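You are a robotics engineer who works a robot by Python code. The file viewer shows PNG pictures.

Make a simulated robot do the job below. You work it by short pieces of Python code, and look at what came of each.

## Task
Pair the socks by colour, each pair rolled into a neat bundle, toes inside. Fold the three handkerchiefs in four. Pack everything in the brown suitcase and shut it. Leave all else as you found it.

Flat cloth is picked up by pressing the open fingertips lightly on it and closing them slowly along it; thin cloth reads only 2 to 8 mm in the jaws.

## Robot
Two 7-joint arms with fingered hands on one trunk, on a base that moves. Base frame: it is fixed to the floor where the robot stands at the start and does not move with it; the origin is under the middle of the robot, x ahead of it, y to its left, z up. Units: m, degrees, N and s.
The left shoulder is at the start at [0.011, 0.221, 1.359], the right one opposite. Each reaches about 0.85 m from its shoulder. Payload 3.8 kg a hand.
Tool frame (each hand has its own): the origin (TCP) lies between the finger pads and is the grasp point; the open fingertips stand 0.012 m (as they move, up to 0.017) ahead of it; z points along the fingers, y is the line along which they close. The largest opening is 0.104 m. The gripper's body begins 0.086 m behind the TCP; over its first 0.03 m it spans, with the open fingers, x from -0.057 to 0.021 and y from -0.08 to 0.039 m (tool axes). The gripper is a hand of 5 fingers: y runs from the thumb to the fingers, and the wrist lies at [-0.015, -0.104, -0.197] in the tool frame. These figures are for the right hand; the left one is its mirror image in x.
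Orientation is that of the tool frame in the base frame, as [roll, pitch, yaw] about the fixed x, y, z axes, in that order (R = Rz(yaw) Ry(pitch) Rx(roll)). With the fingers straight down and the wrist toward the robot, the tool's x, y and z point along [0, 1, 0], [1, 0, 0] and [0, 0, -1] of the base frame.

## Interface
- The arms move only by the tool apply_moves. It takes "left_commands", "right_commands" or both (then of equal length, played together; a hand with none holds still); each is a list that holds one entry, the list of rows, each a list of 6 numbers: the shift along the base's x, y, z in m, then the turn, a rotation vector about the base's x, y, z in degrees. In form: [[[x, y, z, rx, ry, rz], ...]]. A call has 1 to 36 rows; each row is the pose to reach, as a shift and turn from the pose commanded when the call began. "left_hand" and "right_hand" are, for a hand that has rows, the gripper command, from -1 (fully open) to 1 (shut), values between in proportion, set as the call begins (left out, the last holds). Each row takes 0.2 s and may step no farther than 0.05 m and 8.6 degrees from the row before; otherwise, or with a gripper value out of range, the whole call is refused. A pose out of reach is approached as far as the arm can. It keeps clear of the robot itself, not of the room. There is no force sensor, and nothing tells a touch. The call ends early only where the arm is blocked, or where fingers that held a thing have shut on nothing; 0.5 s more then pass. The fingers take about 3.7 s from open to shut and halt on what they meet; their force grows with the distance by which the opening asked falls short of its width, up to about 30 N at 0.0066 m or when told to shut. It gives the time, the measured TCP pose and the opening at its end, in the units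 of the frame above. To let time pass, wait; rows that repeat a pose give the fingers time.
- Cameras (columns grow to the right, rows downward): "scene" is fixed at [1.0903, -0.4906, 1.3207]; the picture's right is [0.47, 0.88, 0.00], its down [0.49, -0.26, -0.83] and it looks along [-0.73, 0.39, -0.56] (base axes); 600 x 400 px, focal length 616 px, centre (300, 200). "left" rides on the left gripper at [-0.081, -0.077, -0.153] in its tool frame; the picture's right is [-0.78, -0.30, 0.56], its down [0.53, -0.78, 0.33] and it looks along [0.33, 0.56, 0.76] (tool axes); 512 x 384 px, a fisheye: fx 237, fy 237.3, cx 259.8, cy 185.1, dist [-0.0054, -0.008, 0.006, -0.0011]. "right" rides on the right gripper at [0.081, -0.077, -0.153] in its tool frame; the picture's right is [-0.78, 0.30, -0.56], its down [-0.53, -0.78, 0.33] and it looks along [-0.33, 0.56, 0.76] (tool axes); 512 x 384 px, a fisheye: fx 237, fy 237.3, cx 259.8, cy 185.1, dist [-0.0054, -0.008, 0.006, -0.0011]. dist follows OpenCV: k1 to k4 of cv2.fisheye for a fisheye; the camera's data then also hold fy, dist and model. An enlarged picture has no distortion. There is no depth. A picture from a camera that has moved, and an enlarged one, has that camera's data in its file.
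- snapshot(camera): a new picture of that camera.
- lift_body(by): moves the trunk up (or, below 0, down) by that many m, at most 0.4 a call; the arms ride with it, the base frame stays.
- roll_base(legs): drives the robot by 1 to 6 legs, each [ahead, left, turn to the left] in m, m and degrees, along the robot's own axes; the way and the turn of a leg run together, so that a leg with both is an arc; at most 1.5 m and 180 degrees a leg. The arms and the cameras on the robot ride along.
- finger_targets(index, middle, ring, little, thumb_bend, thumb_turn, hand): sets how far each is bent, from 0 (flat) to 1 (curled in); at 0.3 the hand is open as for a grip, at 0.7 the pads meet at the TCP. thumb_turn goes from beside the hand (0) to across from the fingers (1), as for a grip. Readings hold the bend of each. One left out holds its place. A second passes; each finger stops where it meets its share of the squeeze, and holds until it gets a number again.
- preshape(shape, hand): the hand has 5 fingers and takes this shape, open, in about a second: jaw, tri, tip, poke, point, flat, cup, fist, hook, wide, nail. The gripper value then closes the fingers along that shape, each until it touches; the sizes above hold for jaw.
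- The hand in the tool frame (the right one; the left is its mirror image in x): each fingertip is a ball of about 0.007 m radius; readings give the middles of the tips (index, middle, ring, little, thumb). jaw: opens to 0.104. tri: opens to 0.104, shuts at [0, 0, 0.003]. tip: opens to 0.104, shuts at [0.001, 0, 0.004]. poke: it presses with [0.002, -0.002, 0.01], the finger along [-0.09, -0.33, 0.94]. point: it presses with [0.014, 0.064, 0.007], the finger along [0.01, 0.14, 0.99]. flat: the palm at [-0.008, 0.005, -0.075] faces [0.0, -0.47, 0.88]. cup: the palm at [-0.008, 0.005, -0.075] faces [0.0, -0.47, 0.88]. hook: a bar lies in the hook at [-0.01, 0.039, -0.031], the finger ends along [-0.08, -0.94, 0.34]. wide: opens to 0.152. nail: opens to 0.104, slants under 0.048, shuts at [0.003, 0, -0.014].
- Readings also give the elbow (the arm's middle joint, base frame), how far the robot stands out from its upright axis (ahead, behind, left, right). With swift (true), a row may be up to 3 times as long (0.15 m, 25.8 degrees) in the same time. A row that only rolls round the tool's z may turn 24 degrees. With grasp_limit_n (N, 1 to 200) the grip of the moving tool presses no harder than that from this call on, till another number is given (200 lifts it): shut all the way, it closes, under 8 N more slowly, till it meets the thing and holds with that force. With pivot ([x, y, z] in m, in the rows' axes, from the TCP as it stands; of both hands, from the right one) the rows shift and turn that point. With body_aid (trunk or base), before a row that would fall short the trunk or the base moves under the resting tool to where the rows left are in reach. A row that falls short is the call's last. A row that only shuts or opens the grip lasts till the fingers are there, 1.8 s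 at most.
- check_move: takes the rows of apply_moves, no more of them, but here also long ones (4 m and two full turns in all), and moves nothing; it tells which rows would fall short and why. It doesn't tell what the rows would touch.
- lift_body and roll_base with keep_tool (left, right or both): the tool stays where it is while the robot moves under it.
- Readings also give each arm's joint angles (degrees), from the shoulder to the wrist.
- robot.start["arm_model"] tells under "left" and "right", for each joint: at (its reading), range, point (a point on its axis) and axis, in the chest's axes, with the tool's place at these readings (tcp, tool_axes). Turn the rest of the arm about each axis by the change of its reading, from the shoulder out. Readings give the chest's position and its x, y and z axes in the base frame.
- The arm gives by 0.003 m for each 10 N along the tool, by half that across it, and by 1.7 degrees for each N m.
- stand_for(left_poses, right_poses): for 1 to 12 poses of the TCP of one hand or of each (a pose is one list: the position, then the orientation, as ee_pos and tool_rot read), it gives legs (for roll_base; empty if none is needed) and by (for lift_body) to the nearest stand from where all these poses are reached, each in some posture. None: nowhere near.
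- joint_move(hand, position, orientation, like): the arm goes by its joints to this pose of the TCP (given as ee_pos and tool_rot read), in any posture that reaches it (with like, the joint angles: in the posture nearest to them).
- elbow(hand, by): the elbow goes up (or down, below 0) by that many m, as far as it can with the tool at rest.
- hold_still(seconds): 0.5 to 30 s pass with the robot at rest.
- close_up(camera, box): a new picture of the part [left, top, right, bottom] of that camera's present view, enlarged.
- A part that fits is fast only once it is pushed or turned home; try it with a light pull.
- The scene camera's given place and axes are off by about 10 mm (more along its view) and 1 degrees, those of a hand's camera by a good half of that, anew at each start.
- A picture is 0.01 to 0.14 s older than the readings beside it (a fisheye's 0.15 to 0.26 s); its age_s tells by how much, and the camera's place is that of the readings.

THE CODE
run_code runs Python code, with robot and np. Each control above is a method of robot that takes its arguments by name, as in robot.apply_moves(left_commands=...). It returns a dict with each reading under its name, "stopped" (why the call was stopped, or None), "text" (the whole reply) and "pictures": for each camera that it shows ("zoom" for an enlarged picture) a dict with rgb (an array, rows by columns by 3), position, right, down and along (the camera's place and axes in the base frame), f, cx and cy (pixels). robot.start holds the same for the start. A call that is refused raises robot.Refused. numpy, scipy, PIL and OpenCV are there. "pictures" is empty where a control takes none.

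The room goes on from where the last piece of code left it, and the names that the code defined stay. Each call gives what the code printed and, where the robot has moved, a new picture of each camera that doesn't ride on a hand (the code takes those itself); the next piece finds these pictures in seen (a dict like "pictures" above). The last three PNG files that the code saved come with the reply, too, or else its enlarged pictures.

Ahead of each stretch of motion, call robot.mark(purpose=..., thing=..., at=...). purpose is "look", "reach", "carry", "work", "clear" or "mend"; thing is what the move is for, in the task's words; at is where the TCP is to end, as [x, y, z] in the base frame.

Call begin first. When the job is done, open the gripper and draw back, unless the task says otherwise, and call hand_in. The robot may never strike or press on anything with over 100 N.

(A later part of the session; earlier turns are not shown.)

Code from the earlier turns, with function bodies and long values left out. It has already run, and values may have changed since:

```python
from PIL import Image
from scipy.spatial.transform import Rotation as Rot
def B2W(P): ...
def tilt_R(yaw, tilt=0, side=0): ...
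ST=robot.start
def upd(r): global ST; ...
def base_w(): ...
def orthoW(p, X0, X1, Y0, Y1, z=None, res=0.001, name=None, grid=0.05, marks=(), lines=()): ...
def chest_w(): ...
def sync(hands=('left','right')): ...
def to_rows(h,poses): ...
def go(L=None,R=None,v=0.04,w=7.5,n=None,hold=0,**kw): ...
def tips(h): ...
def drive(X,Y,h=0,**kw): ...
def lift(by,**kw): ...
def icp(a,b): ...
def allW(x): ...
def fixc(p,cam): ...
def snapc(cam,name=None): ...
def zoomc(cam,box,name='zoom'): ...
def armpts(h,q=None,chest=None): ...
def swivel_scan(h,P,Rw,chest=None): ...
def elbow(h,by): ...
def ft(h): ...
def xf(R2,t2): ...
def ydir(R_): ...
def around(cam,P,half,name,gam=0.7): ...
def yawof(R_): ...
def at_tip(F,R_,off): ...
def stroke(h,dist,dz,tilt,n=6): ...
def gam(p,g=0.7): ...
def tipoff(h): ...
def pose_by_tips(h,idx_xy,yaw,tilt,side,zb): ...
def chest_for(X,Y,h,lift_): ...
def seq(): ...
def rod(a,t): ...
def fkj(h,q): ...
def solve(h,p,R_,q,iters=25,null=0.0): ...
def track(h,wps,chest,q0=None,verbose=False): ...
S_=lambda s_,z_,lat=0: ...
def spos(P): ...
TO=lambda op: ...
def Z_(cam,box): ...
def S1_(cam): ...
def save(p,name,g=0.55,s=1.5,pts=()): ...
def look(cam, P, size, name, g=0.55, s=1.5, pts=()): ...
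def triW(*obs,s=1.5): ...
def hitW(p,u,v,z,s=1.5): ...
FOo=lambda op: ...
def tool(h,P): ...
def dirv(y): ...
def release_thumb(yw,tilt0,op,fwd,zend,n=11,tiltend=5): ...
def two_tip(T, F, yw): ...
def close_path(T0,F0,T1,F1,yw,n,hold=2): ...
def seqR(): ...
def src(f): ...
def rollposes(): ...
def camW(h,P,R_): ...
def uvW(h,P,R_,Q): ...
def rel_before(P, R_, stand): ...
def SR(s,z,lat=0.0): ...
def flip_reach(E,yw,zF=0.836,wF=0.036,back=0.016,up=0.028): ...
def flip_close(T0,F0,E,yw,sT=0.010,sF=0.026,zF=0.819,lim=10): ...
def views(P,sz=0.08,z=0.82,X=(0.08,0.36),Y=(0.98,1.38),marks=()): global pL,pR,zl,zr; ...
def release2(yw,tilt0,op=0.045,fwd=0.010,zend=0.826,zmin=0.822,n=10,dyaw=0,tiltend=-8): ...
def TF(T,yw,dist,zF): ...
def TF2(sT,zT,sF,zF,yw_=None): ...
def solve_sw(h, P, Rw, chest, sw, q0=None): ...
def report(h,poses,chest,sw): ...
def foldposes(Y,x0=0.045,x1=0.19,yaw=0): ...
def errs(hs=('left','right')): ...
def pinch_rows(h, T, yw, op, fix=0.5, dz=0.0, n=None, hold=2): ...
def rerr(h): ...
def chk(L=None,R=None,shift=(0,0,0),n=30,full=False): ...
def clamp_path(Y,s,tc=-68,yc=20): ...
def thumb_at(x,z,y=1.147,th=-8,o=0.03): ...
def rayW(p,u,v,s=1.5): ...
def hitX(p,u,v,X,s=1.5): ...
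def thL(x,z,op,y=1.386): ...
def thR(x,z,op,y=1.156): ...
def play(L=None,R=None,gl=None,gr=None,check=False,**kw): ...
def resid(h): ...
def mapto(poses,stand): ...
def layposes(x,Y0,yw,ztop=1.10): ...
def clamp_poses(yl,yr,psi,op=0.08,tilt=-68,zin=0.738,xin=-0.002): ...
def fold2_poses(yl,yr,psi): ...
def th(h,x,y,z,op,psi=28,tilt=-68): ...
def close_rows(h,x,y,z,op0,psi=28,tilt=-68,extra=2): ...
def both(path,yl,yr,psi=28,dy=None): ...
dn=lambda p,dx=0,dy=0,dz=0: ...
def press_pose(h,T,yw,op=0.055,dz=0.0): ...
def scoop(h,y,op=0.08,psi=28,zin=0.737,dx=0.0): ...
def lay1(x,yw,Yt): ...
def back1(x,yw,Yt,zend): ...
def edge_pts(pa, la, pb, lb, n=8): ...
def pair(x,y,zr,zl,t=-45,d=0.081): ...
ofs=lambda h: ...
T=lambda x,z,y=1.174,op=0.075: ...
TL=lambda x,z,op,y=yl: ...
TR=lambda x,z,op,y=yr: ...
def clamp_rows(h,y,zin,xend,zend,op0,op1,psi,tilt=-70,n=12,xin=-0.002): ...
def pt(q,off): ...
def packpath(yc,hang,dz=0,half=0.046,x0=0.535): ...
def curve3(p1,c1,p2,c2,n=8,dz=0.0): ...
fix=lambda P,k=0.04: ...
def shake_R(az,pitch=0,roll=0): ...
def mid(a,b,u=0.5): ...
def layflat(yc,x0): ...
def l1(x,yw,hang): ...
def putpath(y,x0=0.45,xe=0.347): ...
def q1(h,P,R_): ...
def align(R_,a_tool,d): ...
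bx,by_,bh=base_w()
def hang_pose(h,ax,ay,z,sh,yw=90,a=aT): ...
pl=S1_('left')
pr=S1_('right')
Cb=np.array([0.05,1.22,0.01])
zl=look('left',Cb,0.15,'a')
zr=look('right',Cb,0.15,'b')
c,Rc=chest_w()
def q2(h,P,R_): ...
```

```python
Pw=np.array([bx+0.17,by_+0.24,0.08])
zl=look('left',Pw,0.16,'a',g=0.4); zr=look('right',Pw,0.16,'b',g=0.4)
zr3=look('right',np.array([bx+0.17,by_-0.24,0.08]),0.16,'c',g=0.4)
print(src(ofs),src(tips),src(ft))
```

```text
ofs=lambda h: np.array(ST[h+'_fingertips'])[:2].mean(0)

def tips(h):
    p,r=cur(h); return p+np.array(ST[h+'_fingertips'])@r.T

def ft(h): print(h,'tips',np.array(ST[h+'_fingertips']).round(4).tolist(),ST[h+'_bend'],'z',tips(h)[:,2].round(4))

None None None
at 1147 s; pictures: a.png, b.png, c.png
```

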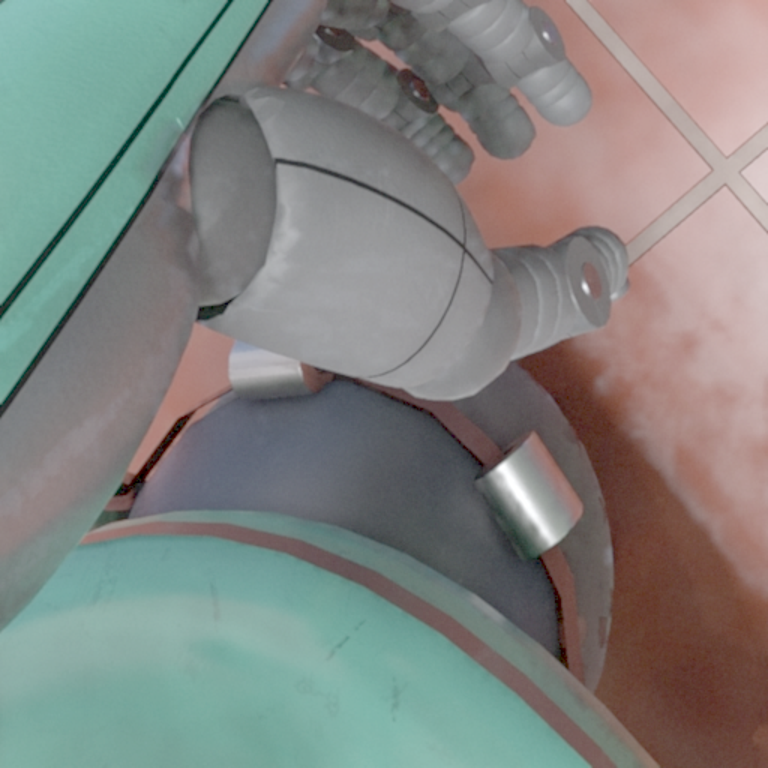

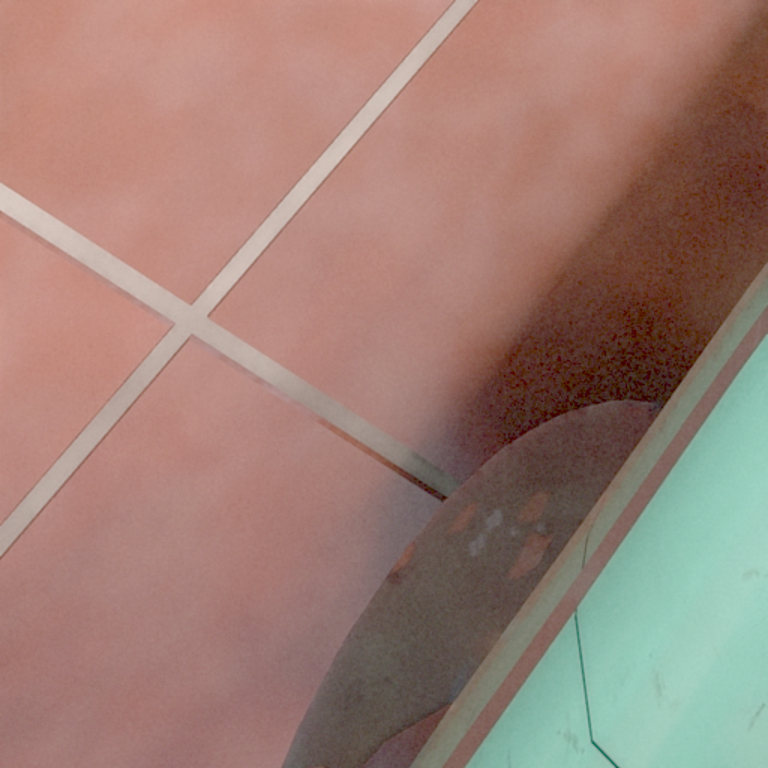

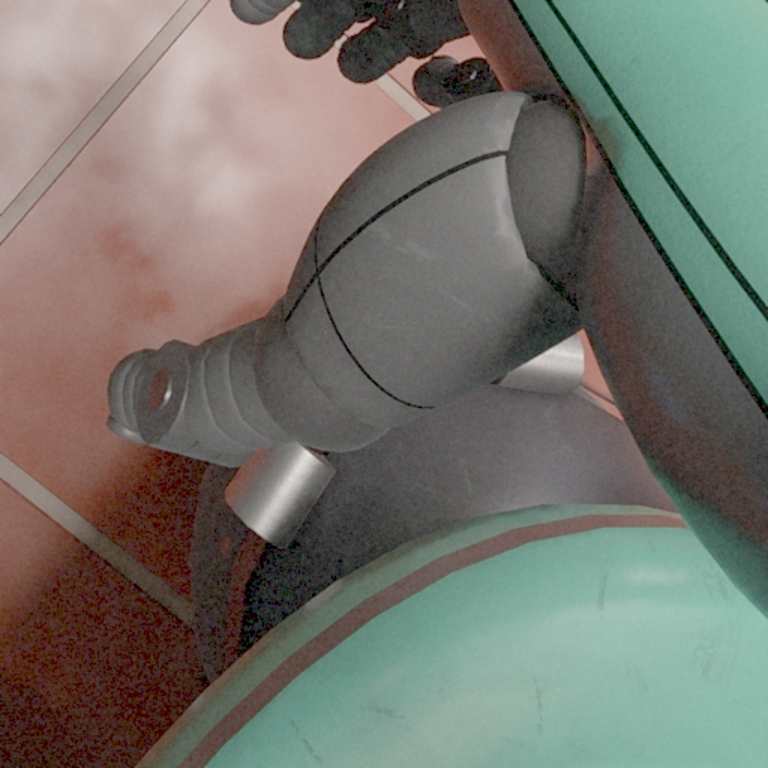

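```python
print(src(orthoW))
for P in ((252,210),(310,145),(398,70),(470,10)):
    print(hitW(pl,*P,0))
pl2=S1_('left')
for P in ((82,335),(155,200),(245,92),(315,30)):
    print(hitW(pl2,*P,0))
import inspect
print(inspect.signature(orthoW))
```

```text
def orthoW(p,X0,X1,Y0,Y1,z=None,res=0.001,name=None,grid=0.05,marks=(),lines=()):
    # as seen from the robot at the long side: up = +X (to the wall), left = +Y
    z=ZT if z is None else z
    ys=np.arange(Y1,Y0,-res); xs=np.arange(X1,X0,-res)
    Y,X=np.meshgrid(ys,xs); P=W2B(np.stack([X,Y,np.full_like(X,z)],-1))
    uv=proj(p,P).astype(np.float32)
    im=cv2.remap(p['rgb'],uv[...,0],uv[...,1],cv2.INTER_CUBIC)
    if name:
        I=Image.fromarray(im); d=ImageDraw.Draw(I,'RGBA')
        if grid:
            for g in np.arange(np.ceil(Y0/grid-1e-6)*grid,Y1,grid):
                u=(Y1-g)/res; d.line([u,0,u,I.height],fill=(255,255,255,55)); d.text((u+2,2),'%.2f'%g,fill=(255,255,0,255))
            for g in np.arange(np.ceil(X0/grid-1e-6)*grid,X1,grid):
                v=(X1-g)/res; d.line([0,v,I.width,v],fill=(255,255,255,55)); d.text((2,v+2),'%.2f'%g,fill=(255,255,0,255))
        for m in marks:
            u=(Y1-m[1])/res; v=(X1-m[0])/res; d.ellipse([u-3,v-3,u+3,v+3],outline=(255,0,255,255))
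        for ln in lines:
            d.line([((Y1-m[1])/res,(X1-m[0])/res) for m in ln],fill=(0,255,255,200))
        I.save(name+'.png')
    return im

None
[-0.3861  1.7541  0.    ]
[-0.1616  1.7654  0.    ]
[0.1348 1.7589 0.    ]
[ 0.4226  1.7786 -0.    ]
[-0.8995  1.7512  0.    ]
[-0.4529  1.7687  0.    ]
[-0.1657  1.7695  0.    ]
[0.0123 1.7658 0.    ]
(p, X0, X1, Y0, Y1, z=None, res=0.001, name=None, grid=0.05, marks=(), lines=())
at 1147 s; pictures: none, as the robot has not moved
```

```python
orthoW(pl,-1.5,0.4,0.2,1.9,z=0,res=0.0025,name='a',grid=0.2)
orthoW(pl2,-0.3,0.3,1.0,1.85,z=0,res=0.001,name='b',grid=0.05)
orthoW(pr,-1.5,0.4,-0.2,1.5,z=0,res=0.0025,name='c',grid=0.2)
```

```text
at 1147 s; pictures: a.png, b.png, c.png
```

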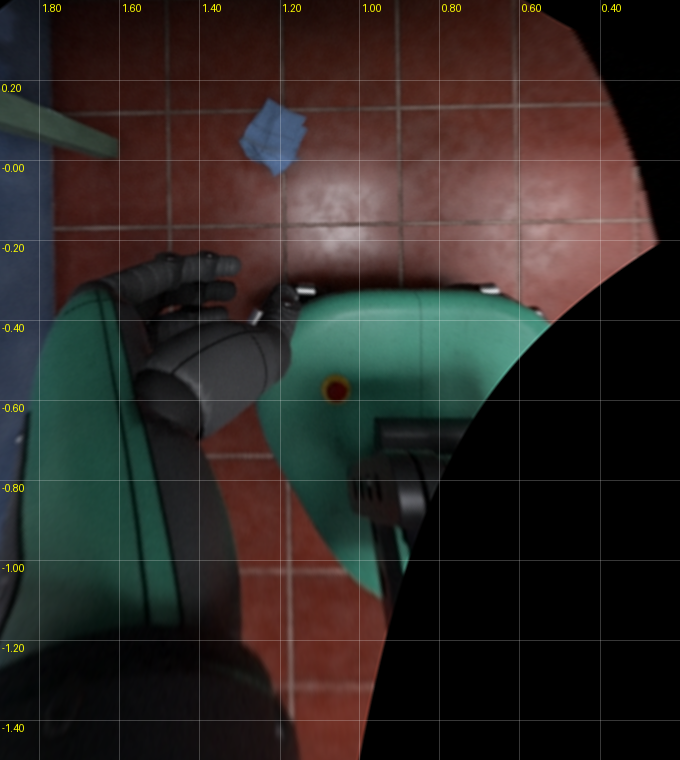

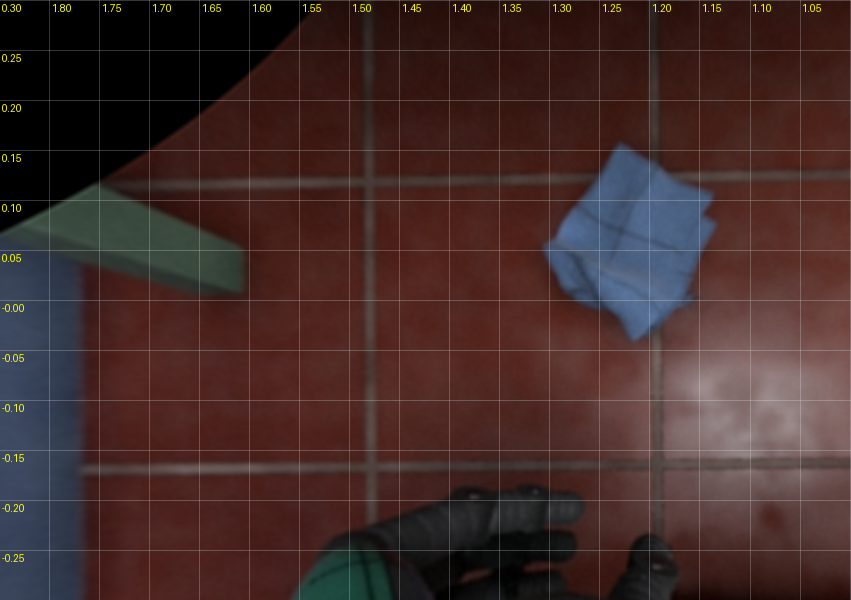

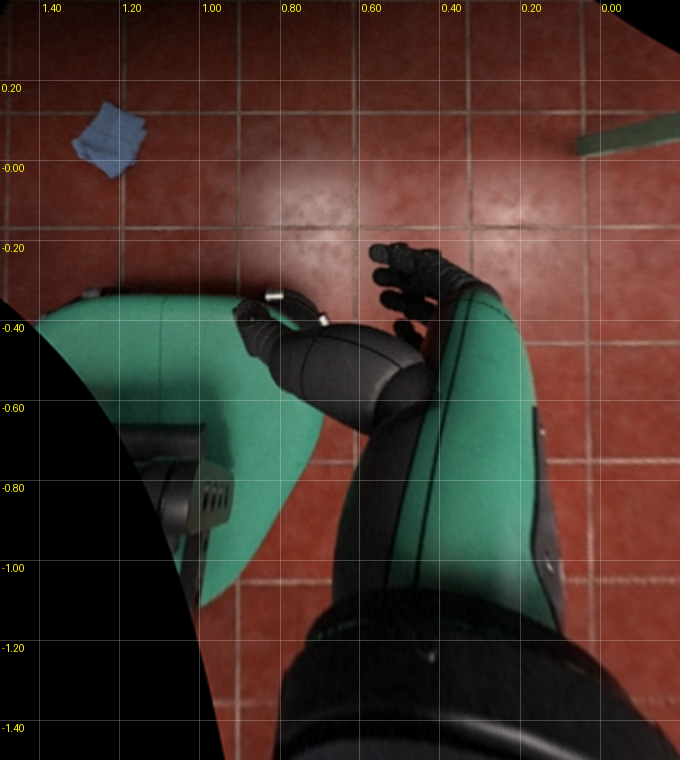

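```python
for h in ('left','right'):
    upd(robot.preshape(shape='flat',hand=h)); ft(h)
sync()
WR={'left':np.array([0.015,-0.104,-0.197]),'right':np.array([-0.015,-0.104,-0.197])}
for h in ('left','right'):
    print(h,np.linalg.norm(np.array(ST[h+'_fingertips'])-WR[h],axis=1).round(4))
def flat_pose(h,ax,ay,z,yw=90,off=None,sh=(0.155,0.87),bxy=None):
    # middle fingertip centre at (ax, +-ay, z) from the base, hand in line with the arm
    s=1 if h=='left' else -1; b=(bx,by_) if bxy is None else bxy
    off=np.array(ST[h+'_fingertips'][1]) if off is None else off
    F=np.array([b[0]+ax,b[1]+s*ay,z]); S=np.array([b[0]+sh[0],b[1]+s*0.221,sh[1]])
    R_=align(tilt_R(s*yw,50),off-WR[h],F-S)
    return F-R_@off,R_
for ay in (0.15,0.10,0.07,0.04,0.02):
    row=[]
    for ax in (0.32,0.34,0.35,0.36,0.37,0.39):
        lo,hi=-0.02,0.108
        for i in range(7):
            z=(lo+hi)/2
            m,t=q2('right',*flat_pose('right',ax,ay,z))
            if not m: lo=z
            else: hi=z
        row.append(round(hi-0.007,3))
    print(ay,row)
print(q2('right',*flat_pose('right',0.34,0.04,0.03))[1])
```

```text
left tips [[-0.0123, 0.0944, -0.0214], [0.0113, 0.0997, -0.0129], [0.032, 0.0906, -0.0174], [0.0543, 0.0703, -0.0297], [-0.046, 0.0543, -0.0454]] [0.03, 0.05, 0.07, 0.1, 0.33, 0.05] z [0.264  0.2501 0.2541 0.2693 0.3074]
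right tips [[0.0102, 0.0918, -0.0199], [-0.0108, 0.1045, -0.0169], [-0.0319, 0.0953, -0.0211], [-0.0537, 0.0725, -0.0326], [0.0476, 0.0521, -0.0438]] [0.05, 0.01, 0.03, 0.04, 0.73, 0.23] z [0.2621 0.2507 0.2544 0.2699 0.306 ]
left [0.2661 0.2756 0.2666 0.2437 0.2259]
right [0.2652 0.2755 0.2664 0.2443 0.2275]
0.15 [0.101, -0.015, -0.012, -0.01, -0.008, -0.003]
0.1 [0.101, 0.101, 0.079, 0.025, -0.002, 0.003]
0.07 [0.101, 0.101, 0.101, 0.057, 0.03, 0.008]
0.04 [0.101, 0.101, 0.101, 0.101, 0.043, 0.015]
0.02 [0.101, 0.101, 0.101, 0.101, 0.065, 0.02]
right hand would fall short: row 1 (row 1: the arm would meet the robot's body; short by 0.094 m and 12.0 degrees; no clear posture reaches the last pose from here; with body_aid the robot looks for a place from which the rows are in reach)
at 1149 s; pictures: scene
```

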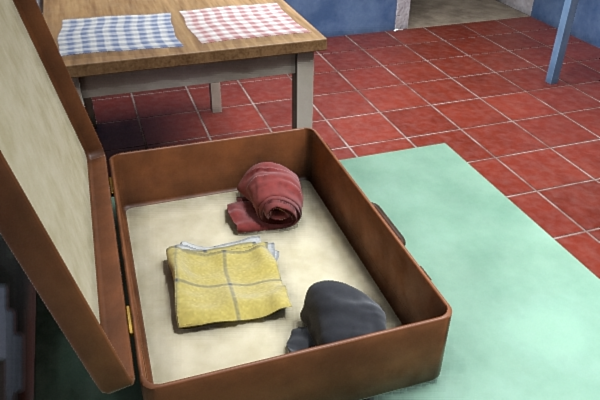

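```python
P1=flat_pose('left',0.31,0.31,0.085,yw=100,off=np.array([0.0108,0.1045,-0.0169]))
print(chk([P1],None))
r=go([P1],None,v=0.035,w=6)
ft('left'); ft('right')
print(ST['stands out'],B2W(ST['left_elbow'])-np.array([bx,by_,0]),B2W(ST['right_elbow'])-np.array([bx,by_,0]))
save(S1_('left'),'a'); save(S1_('right'),'b')
```

```text
every row is in reach
t1151.2 left [-0.1722  1.21    0.147 ] err [ 0.0008  0.0003 -0.0006] 0.4 deg open 0.0 q [13.1, 36.5, -41.4, 74.6, 15.6, -24.6, 138.6]
left tips [[-0.0117, 0.0966, -0.0242], [0.0113, 0.1065, -0.0192], [0.0313, 0.0975, -0.0232], [0.0546, 0.0749, -0.0363], [-0.041, 0.0555, -0.0472]] [0.0, 0.0, 0.0, 0.01, 0.7, 0.0] z [0.0993 0.0844 0.0894 0.1095 0.1495]
right tips [[0.0118, 0.0956, -0.0252], [-0.0109, 0.1059, -0.0188], [-0.0331, 0.0974, -0.024], [-0.0549, 0.0752, -0.0349], [0.0402, 0.0556, -0.0471]] [0.01, 0.0, 0.0, 0.0, 0.7, 0.0] z [0.2655 0.2516 0.2557 0.2705 0.3061]
[0.39, 0.39, 0.46, 0.35] [0.1018 0.3756 0.6279] [-0.0235 -0.2251  0.6371]
at 1151 s; pictures: scene, a.png, b.png
```

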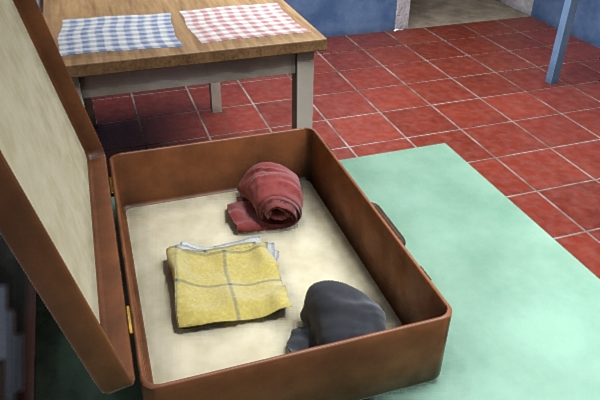

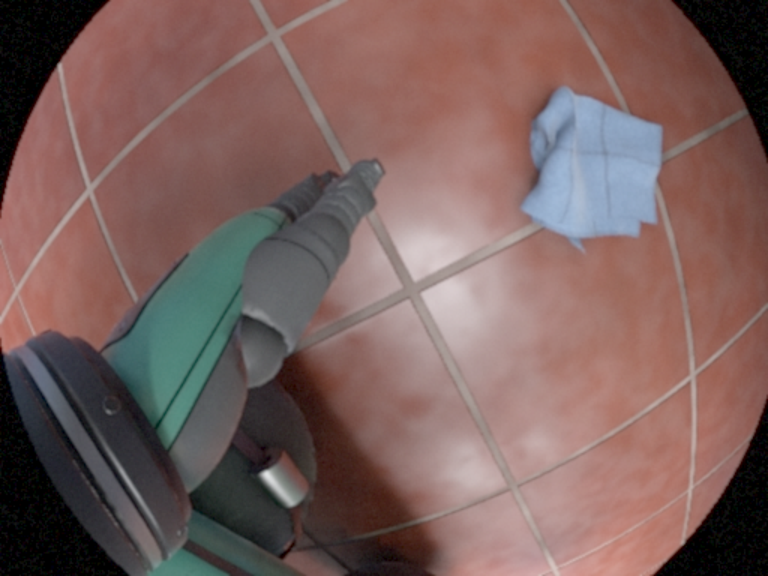

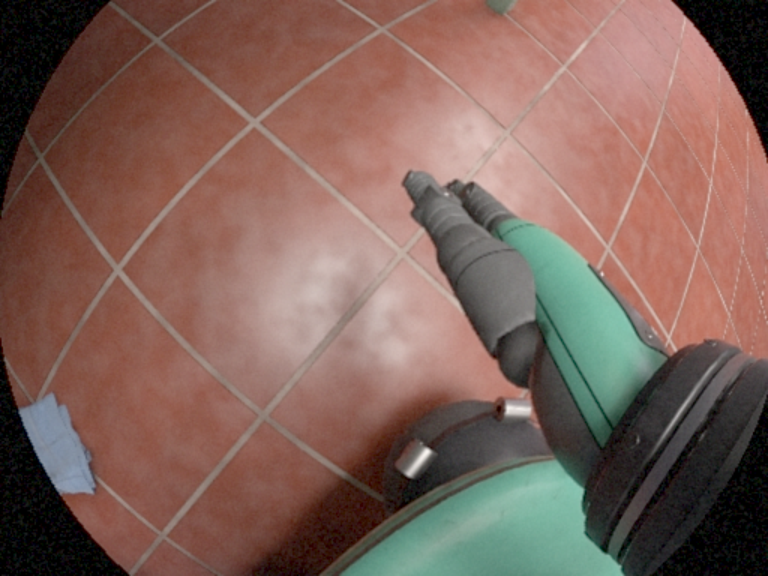

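```python
z0=look('left',np.array([0.03,1.26,0.015]),0.085,'c')
drive(-0.385,1.13,-35)
bx,by_,bh=base_w()
Rb=Rot.from_euler('z',bh,degrees=True).as_matrix(); B0=np.array([bx,by_,0])
rel=lambda P: (Rb.T@(np.array(P)-B0)).round(4)
ab=lambda p: B0+Rb@np.array(p,float)
print(rel(tips('left')[1]),tips('left')[1],B2W(ST['left_elbow']))
zl=look('left',np.array([0.05,1.22,0.015]),0.13,'a'); zr=look('right',np.array([0.05,1.22,0.015]),0.14,'b')
```

```text
base [ -0.3853   1.1263 -34.9   ]
t1153.3 left [0.0114 1.1287 0.1471] err [0. 0. 0.] 0.0 deg open 0.0 q [13.1, 36.6, -41.4, 74.6, 15.6, -24.6, 138.6]
t1153.3 right [-0.2498  0.743   0.2786] err [0. 0. 0.] 0.0 deg open 0.096 q [-12.4, -0.1, 1.5, 113.0, -11.9, -57.7, 85.1]
[0.3104 0.317  0.0847] [0.0507 1.2086 0.0847] [-0.0843  1.3787  0.628 ]
at 1153 s; pictures: scene, c.png, a.png, b.png
```

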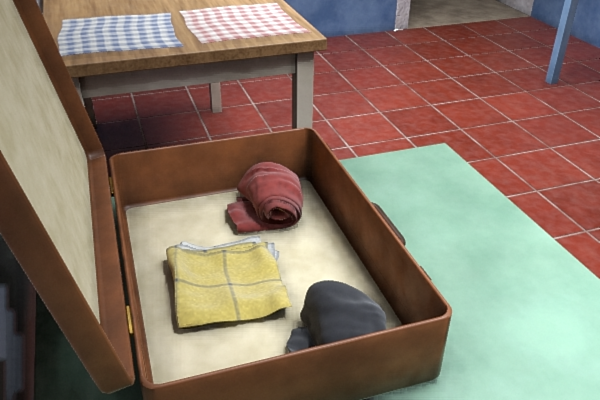

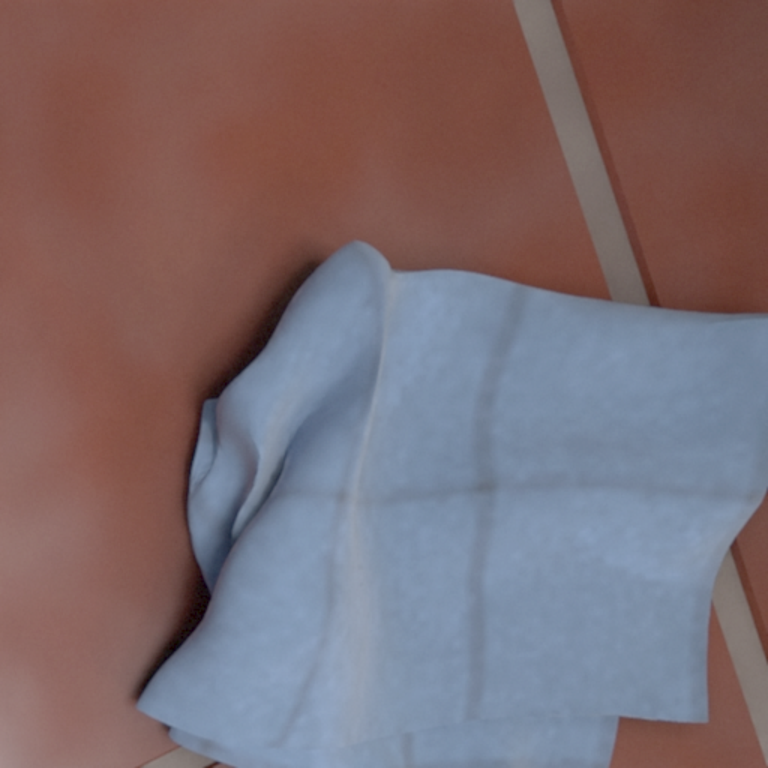

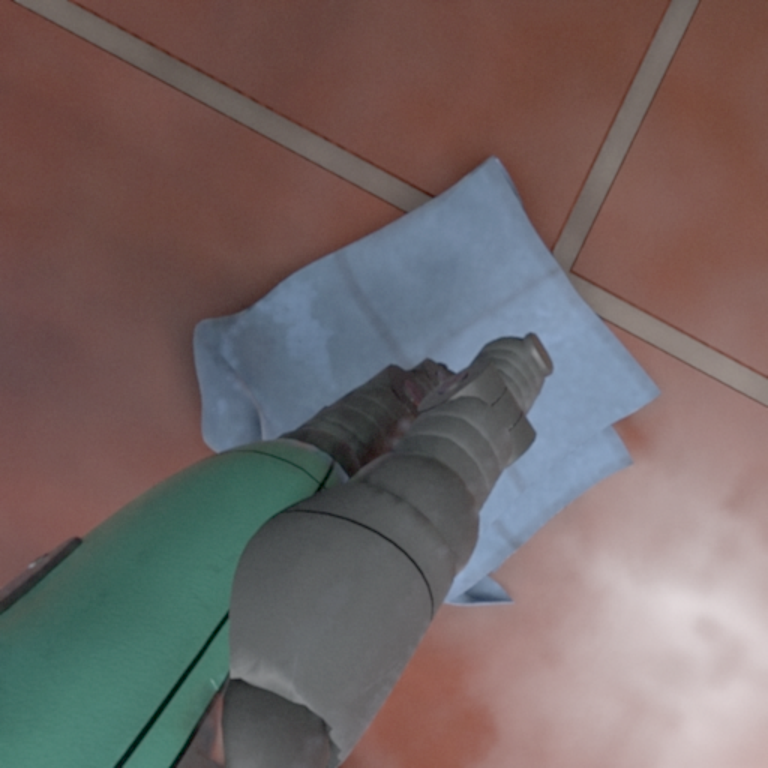

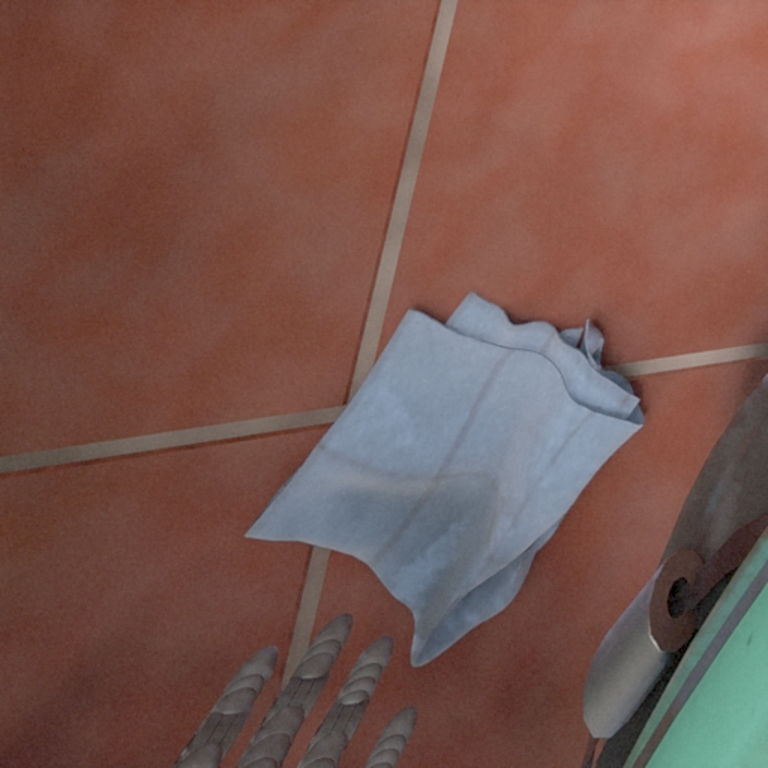

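```python
for nm,a,b in (('raised',(197,323),(418,665)),('far',(495,158),(245,537)),('c1',(660,392),(410,310)),('c1b',(632,463),(472,293)),('mid long',(337,255),(370,563)),('small',(512,601),(589,320)),('roll',(208,445),(508,605))):
    P,e=triW((zl,*a),(zr,*b)); print(nm,P,e,rel(P))
print(triW((z0,358,242),(zr,418,665)),triW((z0,358,242),(zl,197,323)))
print('near',triW((z0,138,707),(zr,643,424)),rel(triW((z0,138,707),(zr,643,424))[0]))
print('mid',triW((z0,487,487),(zr,432,478)))
zr=look('right',np.array([0.04,1.26,0.02]),0.08,'b')
Image.open('b.png').rotate(180).save('b.png')
```

```text
raised [0.0428 1.3005 0.0338] [0.0024 0.0024] [0.2514 0.3878 0.0338]
far [0.1428 1.2305 0.0241] [0.0012 0.0012] [0.3735 0.3876 0.0241]
c1 [0.1019 1.1392 0.0066] [0.001 0.001] [0.3922 0.2894 0.0066]
c1b [0.0725 1.1356 0.0043] [0.0011 0.0011] [0.3701 0.2696 0.0043]
mid long [0.0892 1.2715 0.0119] [0.0006 0.0006] [0.306  0.3906 0.0119]
small [-0.0001  1.1533  0.0121] [0.0016 0.0016] [0.3004 0.2426 0.0121]
roll [0.0044 1.2812 0.0333] [0.0025 0.0025] [0.2309 0.35   0.0333]
(array([0.0402, 1.3008, 0.0353]), array([0.0005, 0.0005])) (array([0.044 , 1.3014, 0.0283]), array([0., 0.]))
near (array([-0.0447,  1.2194,  0.0155]), array([0.0008, 0.0008])) [0.226  0.2713 0.0155]
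mid (array([0.0649, 1.2299, 0.0132]), array([0.0011, 0.0011]))
at 1153 s; pictures: b.png
```

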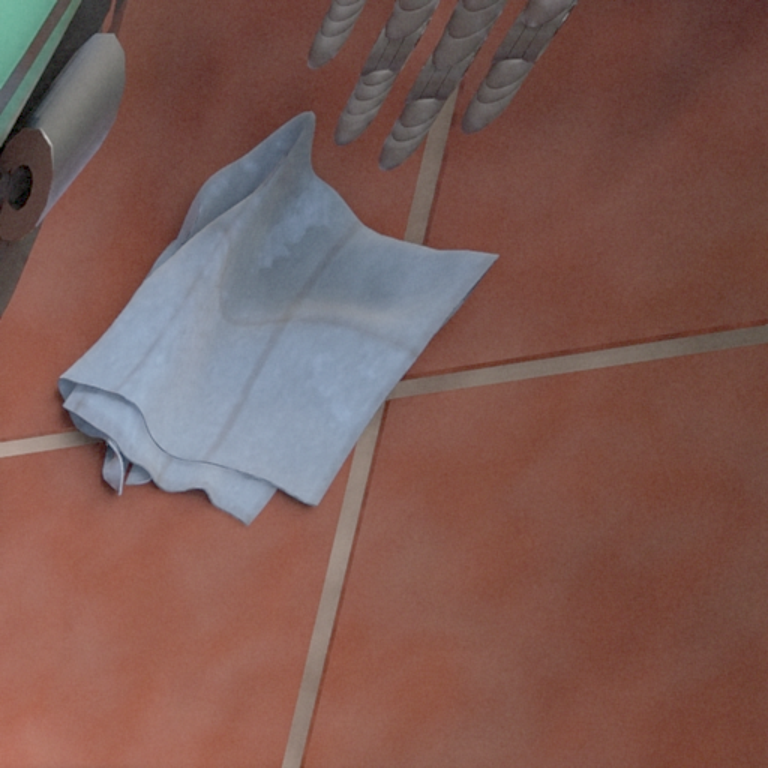

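```python
OFFM=np.array([0.0113,0.1065,-0.0192])
def rp(h,p,yw,off,tl=40,sh=(0.155,0.221,0.87),dt=0):
    # tool point `off` at base-relative p, hand in line with the arm (dt: extra tilt)
    s=1 if h=='left' else -1
    F=np.array(p,float); S=np.array([sh[0],s*sh[1],sh[2]])
    R_=align(tilt_R(yw,tl),np.array(off)-WR[h],F-S)
    if dt: R_=R_@Rot.from_euler('x',-dt,degrees=True).as_matrix()
    return ab(F)-Rb@R_@np.array(off),Rb@R_
Pa=rp('left',(0.308,0.313,0.035),95,OFFM); Pb=rp('left',(0.308,0.313,0.013),95,OFFM); Pc=rp('left',(0.292,0.252,0.009),95,OFFM)
print(chk([Pa,Pb,Pc],None))
go([Pa],None,v=0.02); go([Pb],None,v=0.006); ft('left')
zr=look('right',ab((0.30,0.32,0.02)),0.09,'b'); Image.open('b.png').rotate(180).save('b.png')
zl=look('left',ab((0.30,0.33,0.015)),0.10,'a')
```

```text
every row is in reach
t1154.6 left [0.0001 1.1302 0.0964] err [-0.0002  0.0004 -0.0003] 0.1 deg open 0.0 q [23.3, 30.3, -51.7, 55.2, 24.5, -16.3, 128.0]
t1156.0 left [0.0016 1.1295 0.0747] err [ 0.0008 -0.0002 -0.0002] 0.2 deg open 0.0 q [29.5, 26.1, -59.4, 43.1, 34.1, -10.7, 123.2]
left tips [[-0.0117, 0.0966, -0.0242], [0.0113, 0.1065, -0.0192], [0.0313, 0.0975, -0.0232], [0.0546, 0.0749, -0.0363], [-0.041, 0.0555, -0.0472]] [0.0, 0.0, 0.0, 0.01, 0.7, 0.0] z [0.0271 0.0129 0.0186 0.0395 0.0765]
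at 1156 s; pictures: scene, b.png, a.png
```

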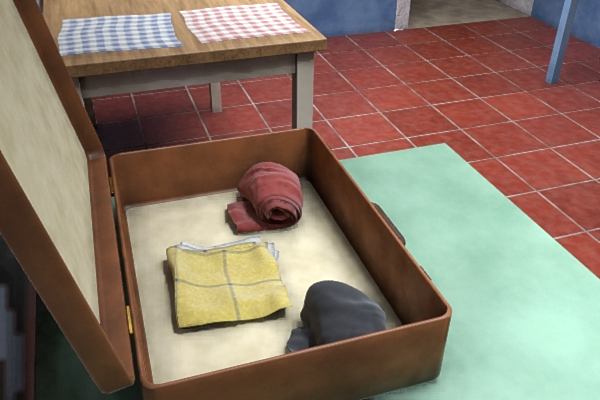

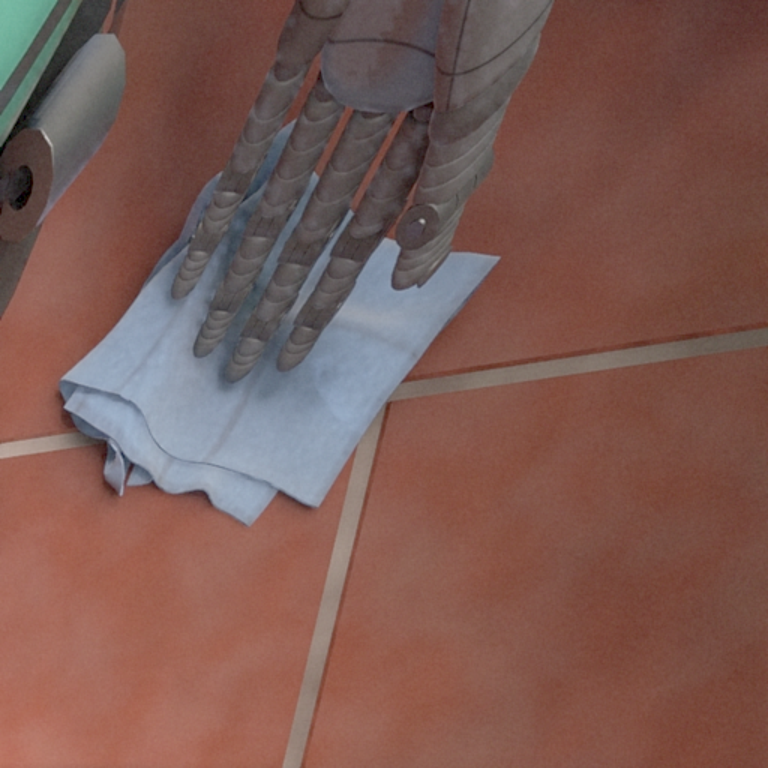

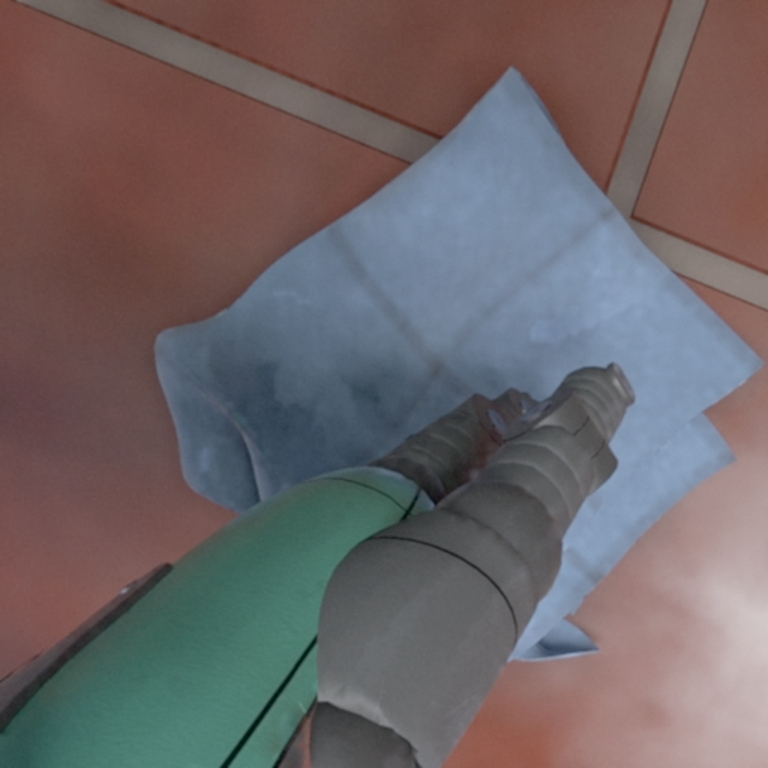

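```python
go([rp('left',(0.308,0.313,0.0085),95,OFFM)],None,v=0.004); ft('left')
zr=look('right',ab((0.30,0.32,0.02)),0.09,'b'); Image.open('b.png').rotate(180).save('b.png')
```

```text
t1157.5 left [0.0004 1.1291 0.0699] err [-0.0004 -0.0007 -0.0005] 0.2 deg open 0.0 q [30.9, 24.8, -61.7, 39.9, 36.8, -9.1, 122.0]
left tips [[-0.0117, 0.0966, -0.0242], [0.0113, 0.1065, -0.0192], [0.0313, 0.0975, -0.0232], [0.0546, 0.0749, -0.0363], [-0.041, 0.0555, -0.0472]] [0.0, 0.0, 0.0, 0.01, 0.7, 0.0] z [0.0223 0.0081 0.0138 0.0347 0.0717]
at 1158 s; pictures: scene, b.png
```

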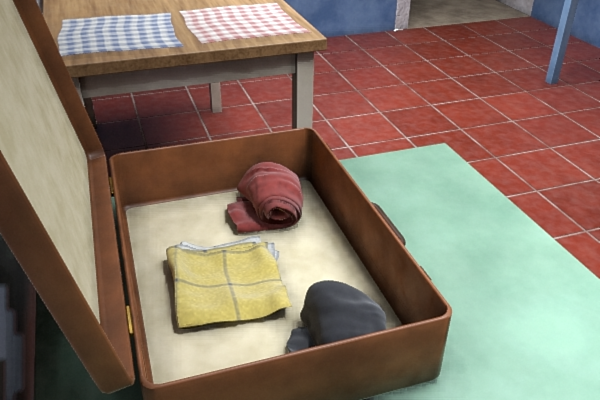

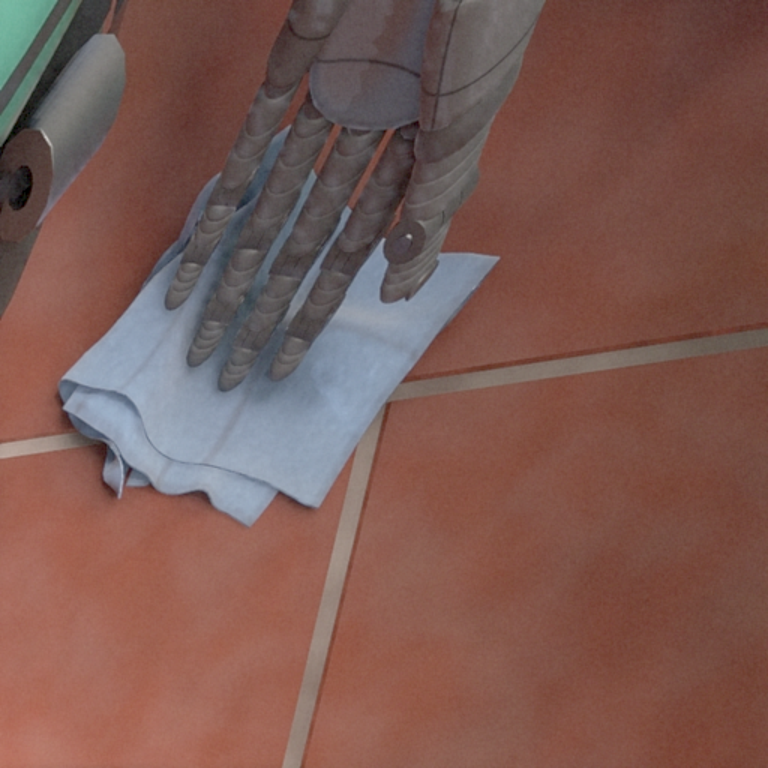

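```python
go([rp('left',(0.308,0.312,0.0055),95,OFFM),rp('left',(0.302,0.290,0.0055),95,OFFM)],None,v=0.004); ft('left')
zr=look('right',ab((0.30,0.32,0.02)),0.09,'b'); Image.open('b.png').rotate(180).save('b.png')
```

```text
t1159.6 left [-0.0103  1.12    0.0666] err [ 0.0058  0.0045 -0.0031] 2.0 deg open 0.0 q [29.7, 22.2, -57.5, 39.0, 32.0, -10.6, 122.3]
left tips [[-0.0117, 0.0966, -0.0242], [0.0097, 0.1071, -0.0212], [0.033, 0.0974, -0.0238], [0.0546, 0.0749, -0.0363], [-0.041, 0.0555, -0.0472]] [0.0, 0.0, 0.0, 0.01, 0.7, 0.0] z [0.0196 0.0068 0.0116 0.0324 0.0687]
at 1160 s; pictures: scene, b.png
```

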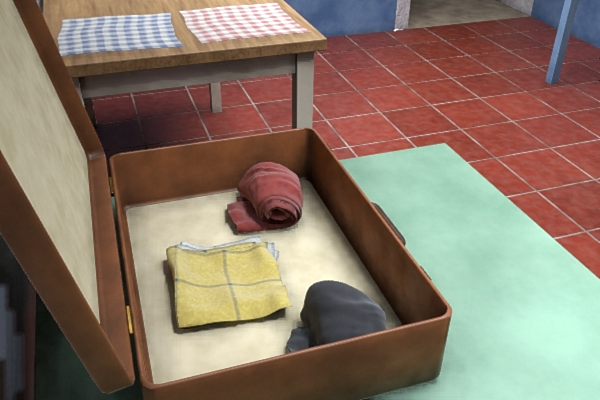

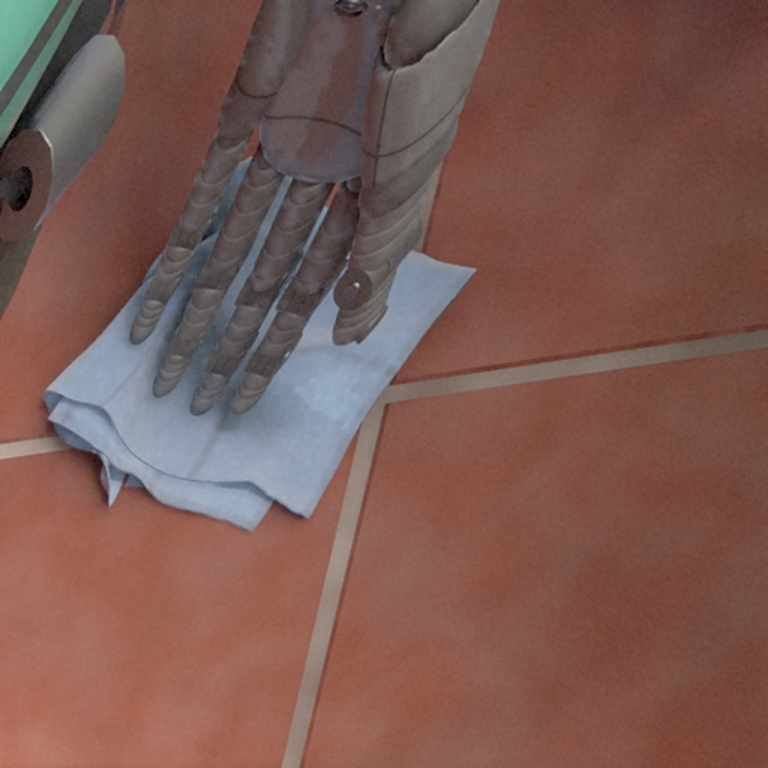

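```python
go([rp('left',(0.300,0.286,0.0075),95,OFFM),rp('left',(0.291,0.250,0.0075),95,OFFM)],None,v=0.006); ft('left')
zr=look('right',ab((0.29,0.27,0.02)),0.09,'b'); Image.open('b.png').rotate(180).save('b.png')
```

```text
t1161.7 left [-0.0428  1.0937  0.0733] err [ 0.003   0.0026 -0.0022] 1.1 deg open 0.0 q [26.9, 21.4, -55.5, 43.8, 30.5, -12.3, 122.9]
left tips [[-0.0117, 0.0966, -0.0242], [0.0096, 0.1064, -0.019], [0.033, 0.0974, -0.0238], [0.0546, 0.0749, -0.0363], [-0.041, 0.0555, -0.0472]] [0.0, 0.0, 0.0, 0.01, 0.7, 0.0] z [0.0208 0.0071 0.0136 0.0353 0.0703]
at 1162 s; pictures: scene, b.png
```

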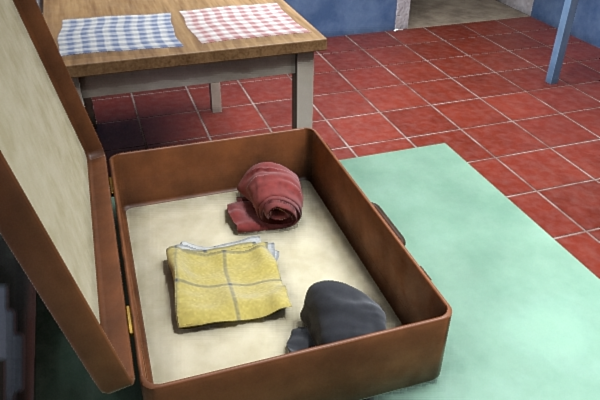

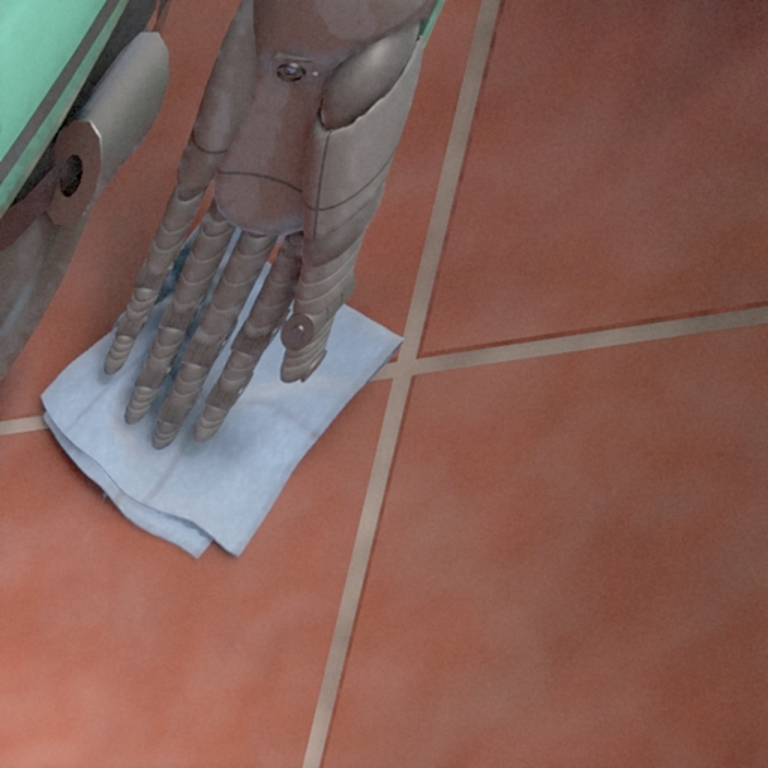

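```python
Z3=np.zeros(3)
path=[rp('left',(0.291,0.252,0.045),95,OFFM),rp('left',(0.275,0.29,0.095),50,(0,0.04,0)),rp('left',(0.255,0.305,0.105),0,Z3)]
print(chk(path,None))
go(path,None,v=0.025,w=7)
upd(robot.preshape(shape='jaw',hand='left')); sync(['left']); ft('left')
zl=look('left',ab((0.27,0.29,0.02)),0.10,'a')
zr=look('right',ab((0.27,0.29,0.02)),0.09,'b')
```

```text
every row is in reach
t1165.6 left [-0.0018  1.2303  0.1047] err [-0.0001 -0.0002 -0.0003] 0.2 deg open 0.0 q [28.3, 40.2, -72.8, 66.2, -17.9, -34.0, 91.6]
left tips [[-0.0061, 0.0591, 0.0023], [0.011, 0.0619, 0.0041], [0.0278, 0.0661, -0.0018], [0.0437, 0.0605, -0.0218], [-0.0064, -0.0542, 0.0046]] [0.3, 0.28, 0.26, 0.26, 0.32, 0.93] z [0.0809 0.0813 0.0883 0.1114 0.1174]
at 1167 s; pictures: scene, a.png, b.png
```

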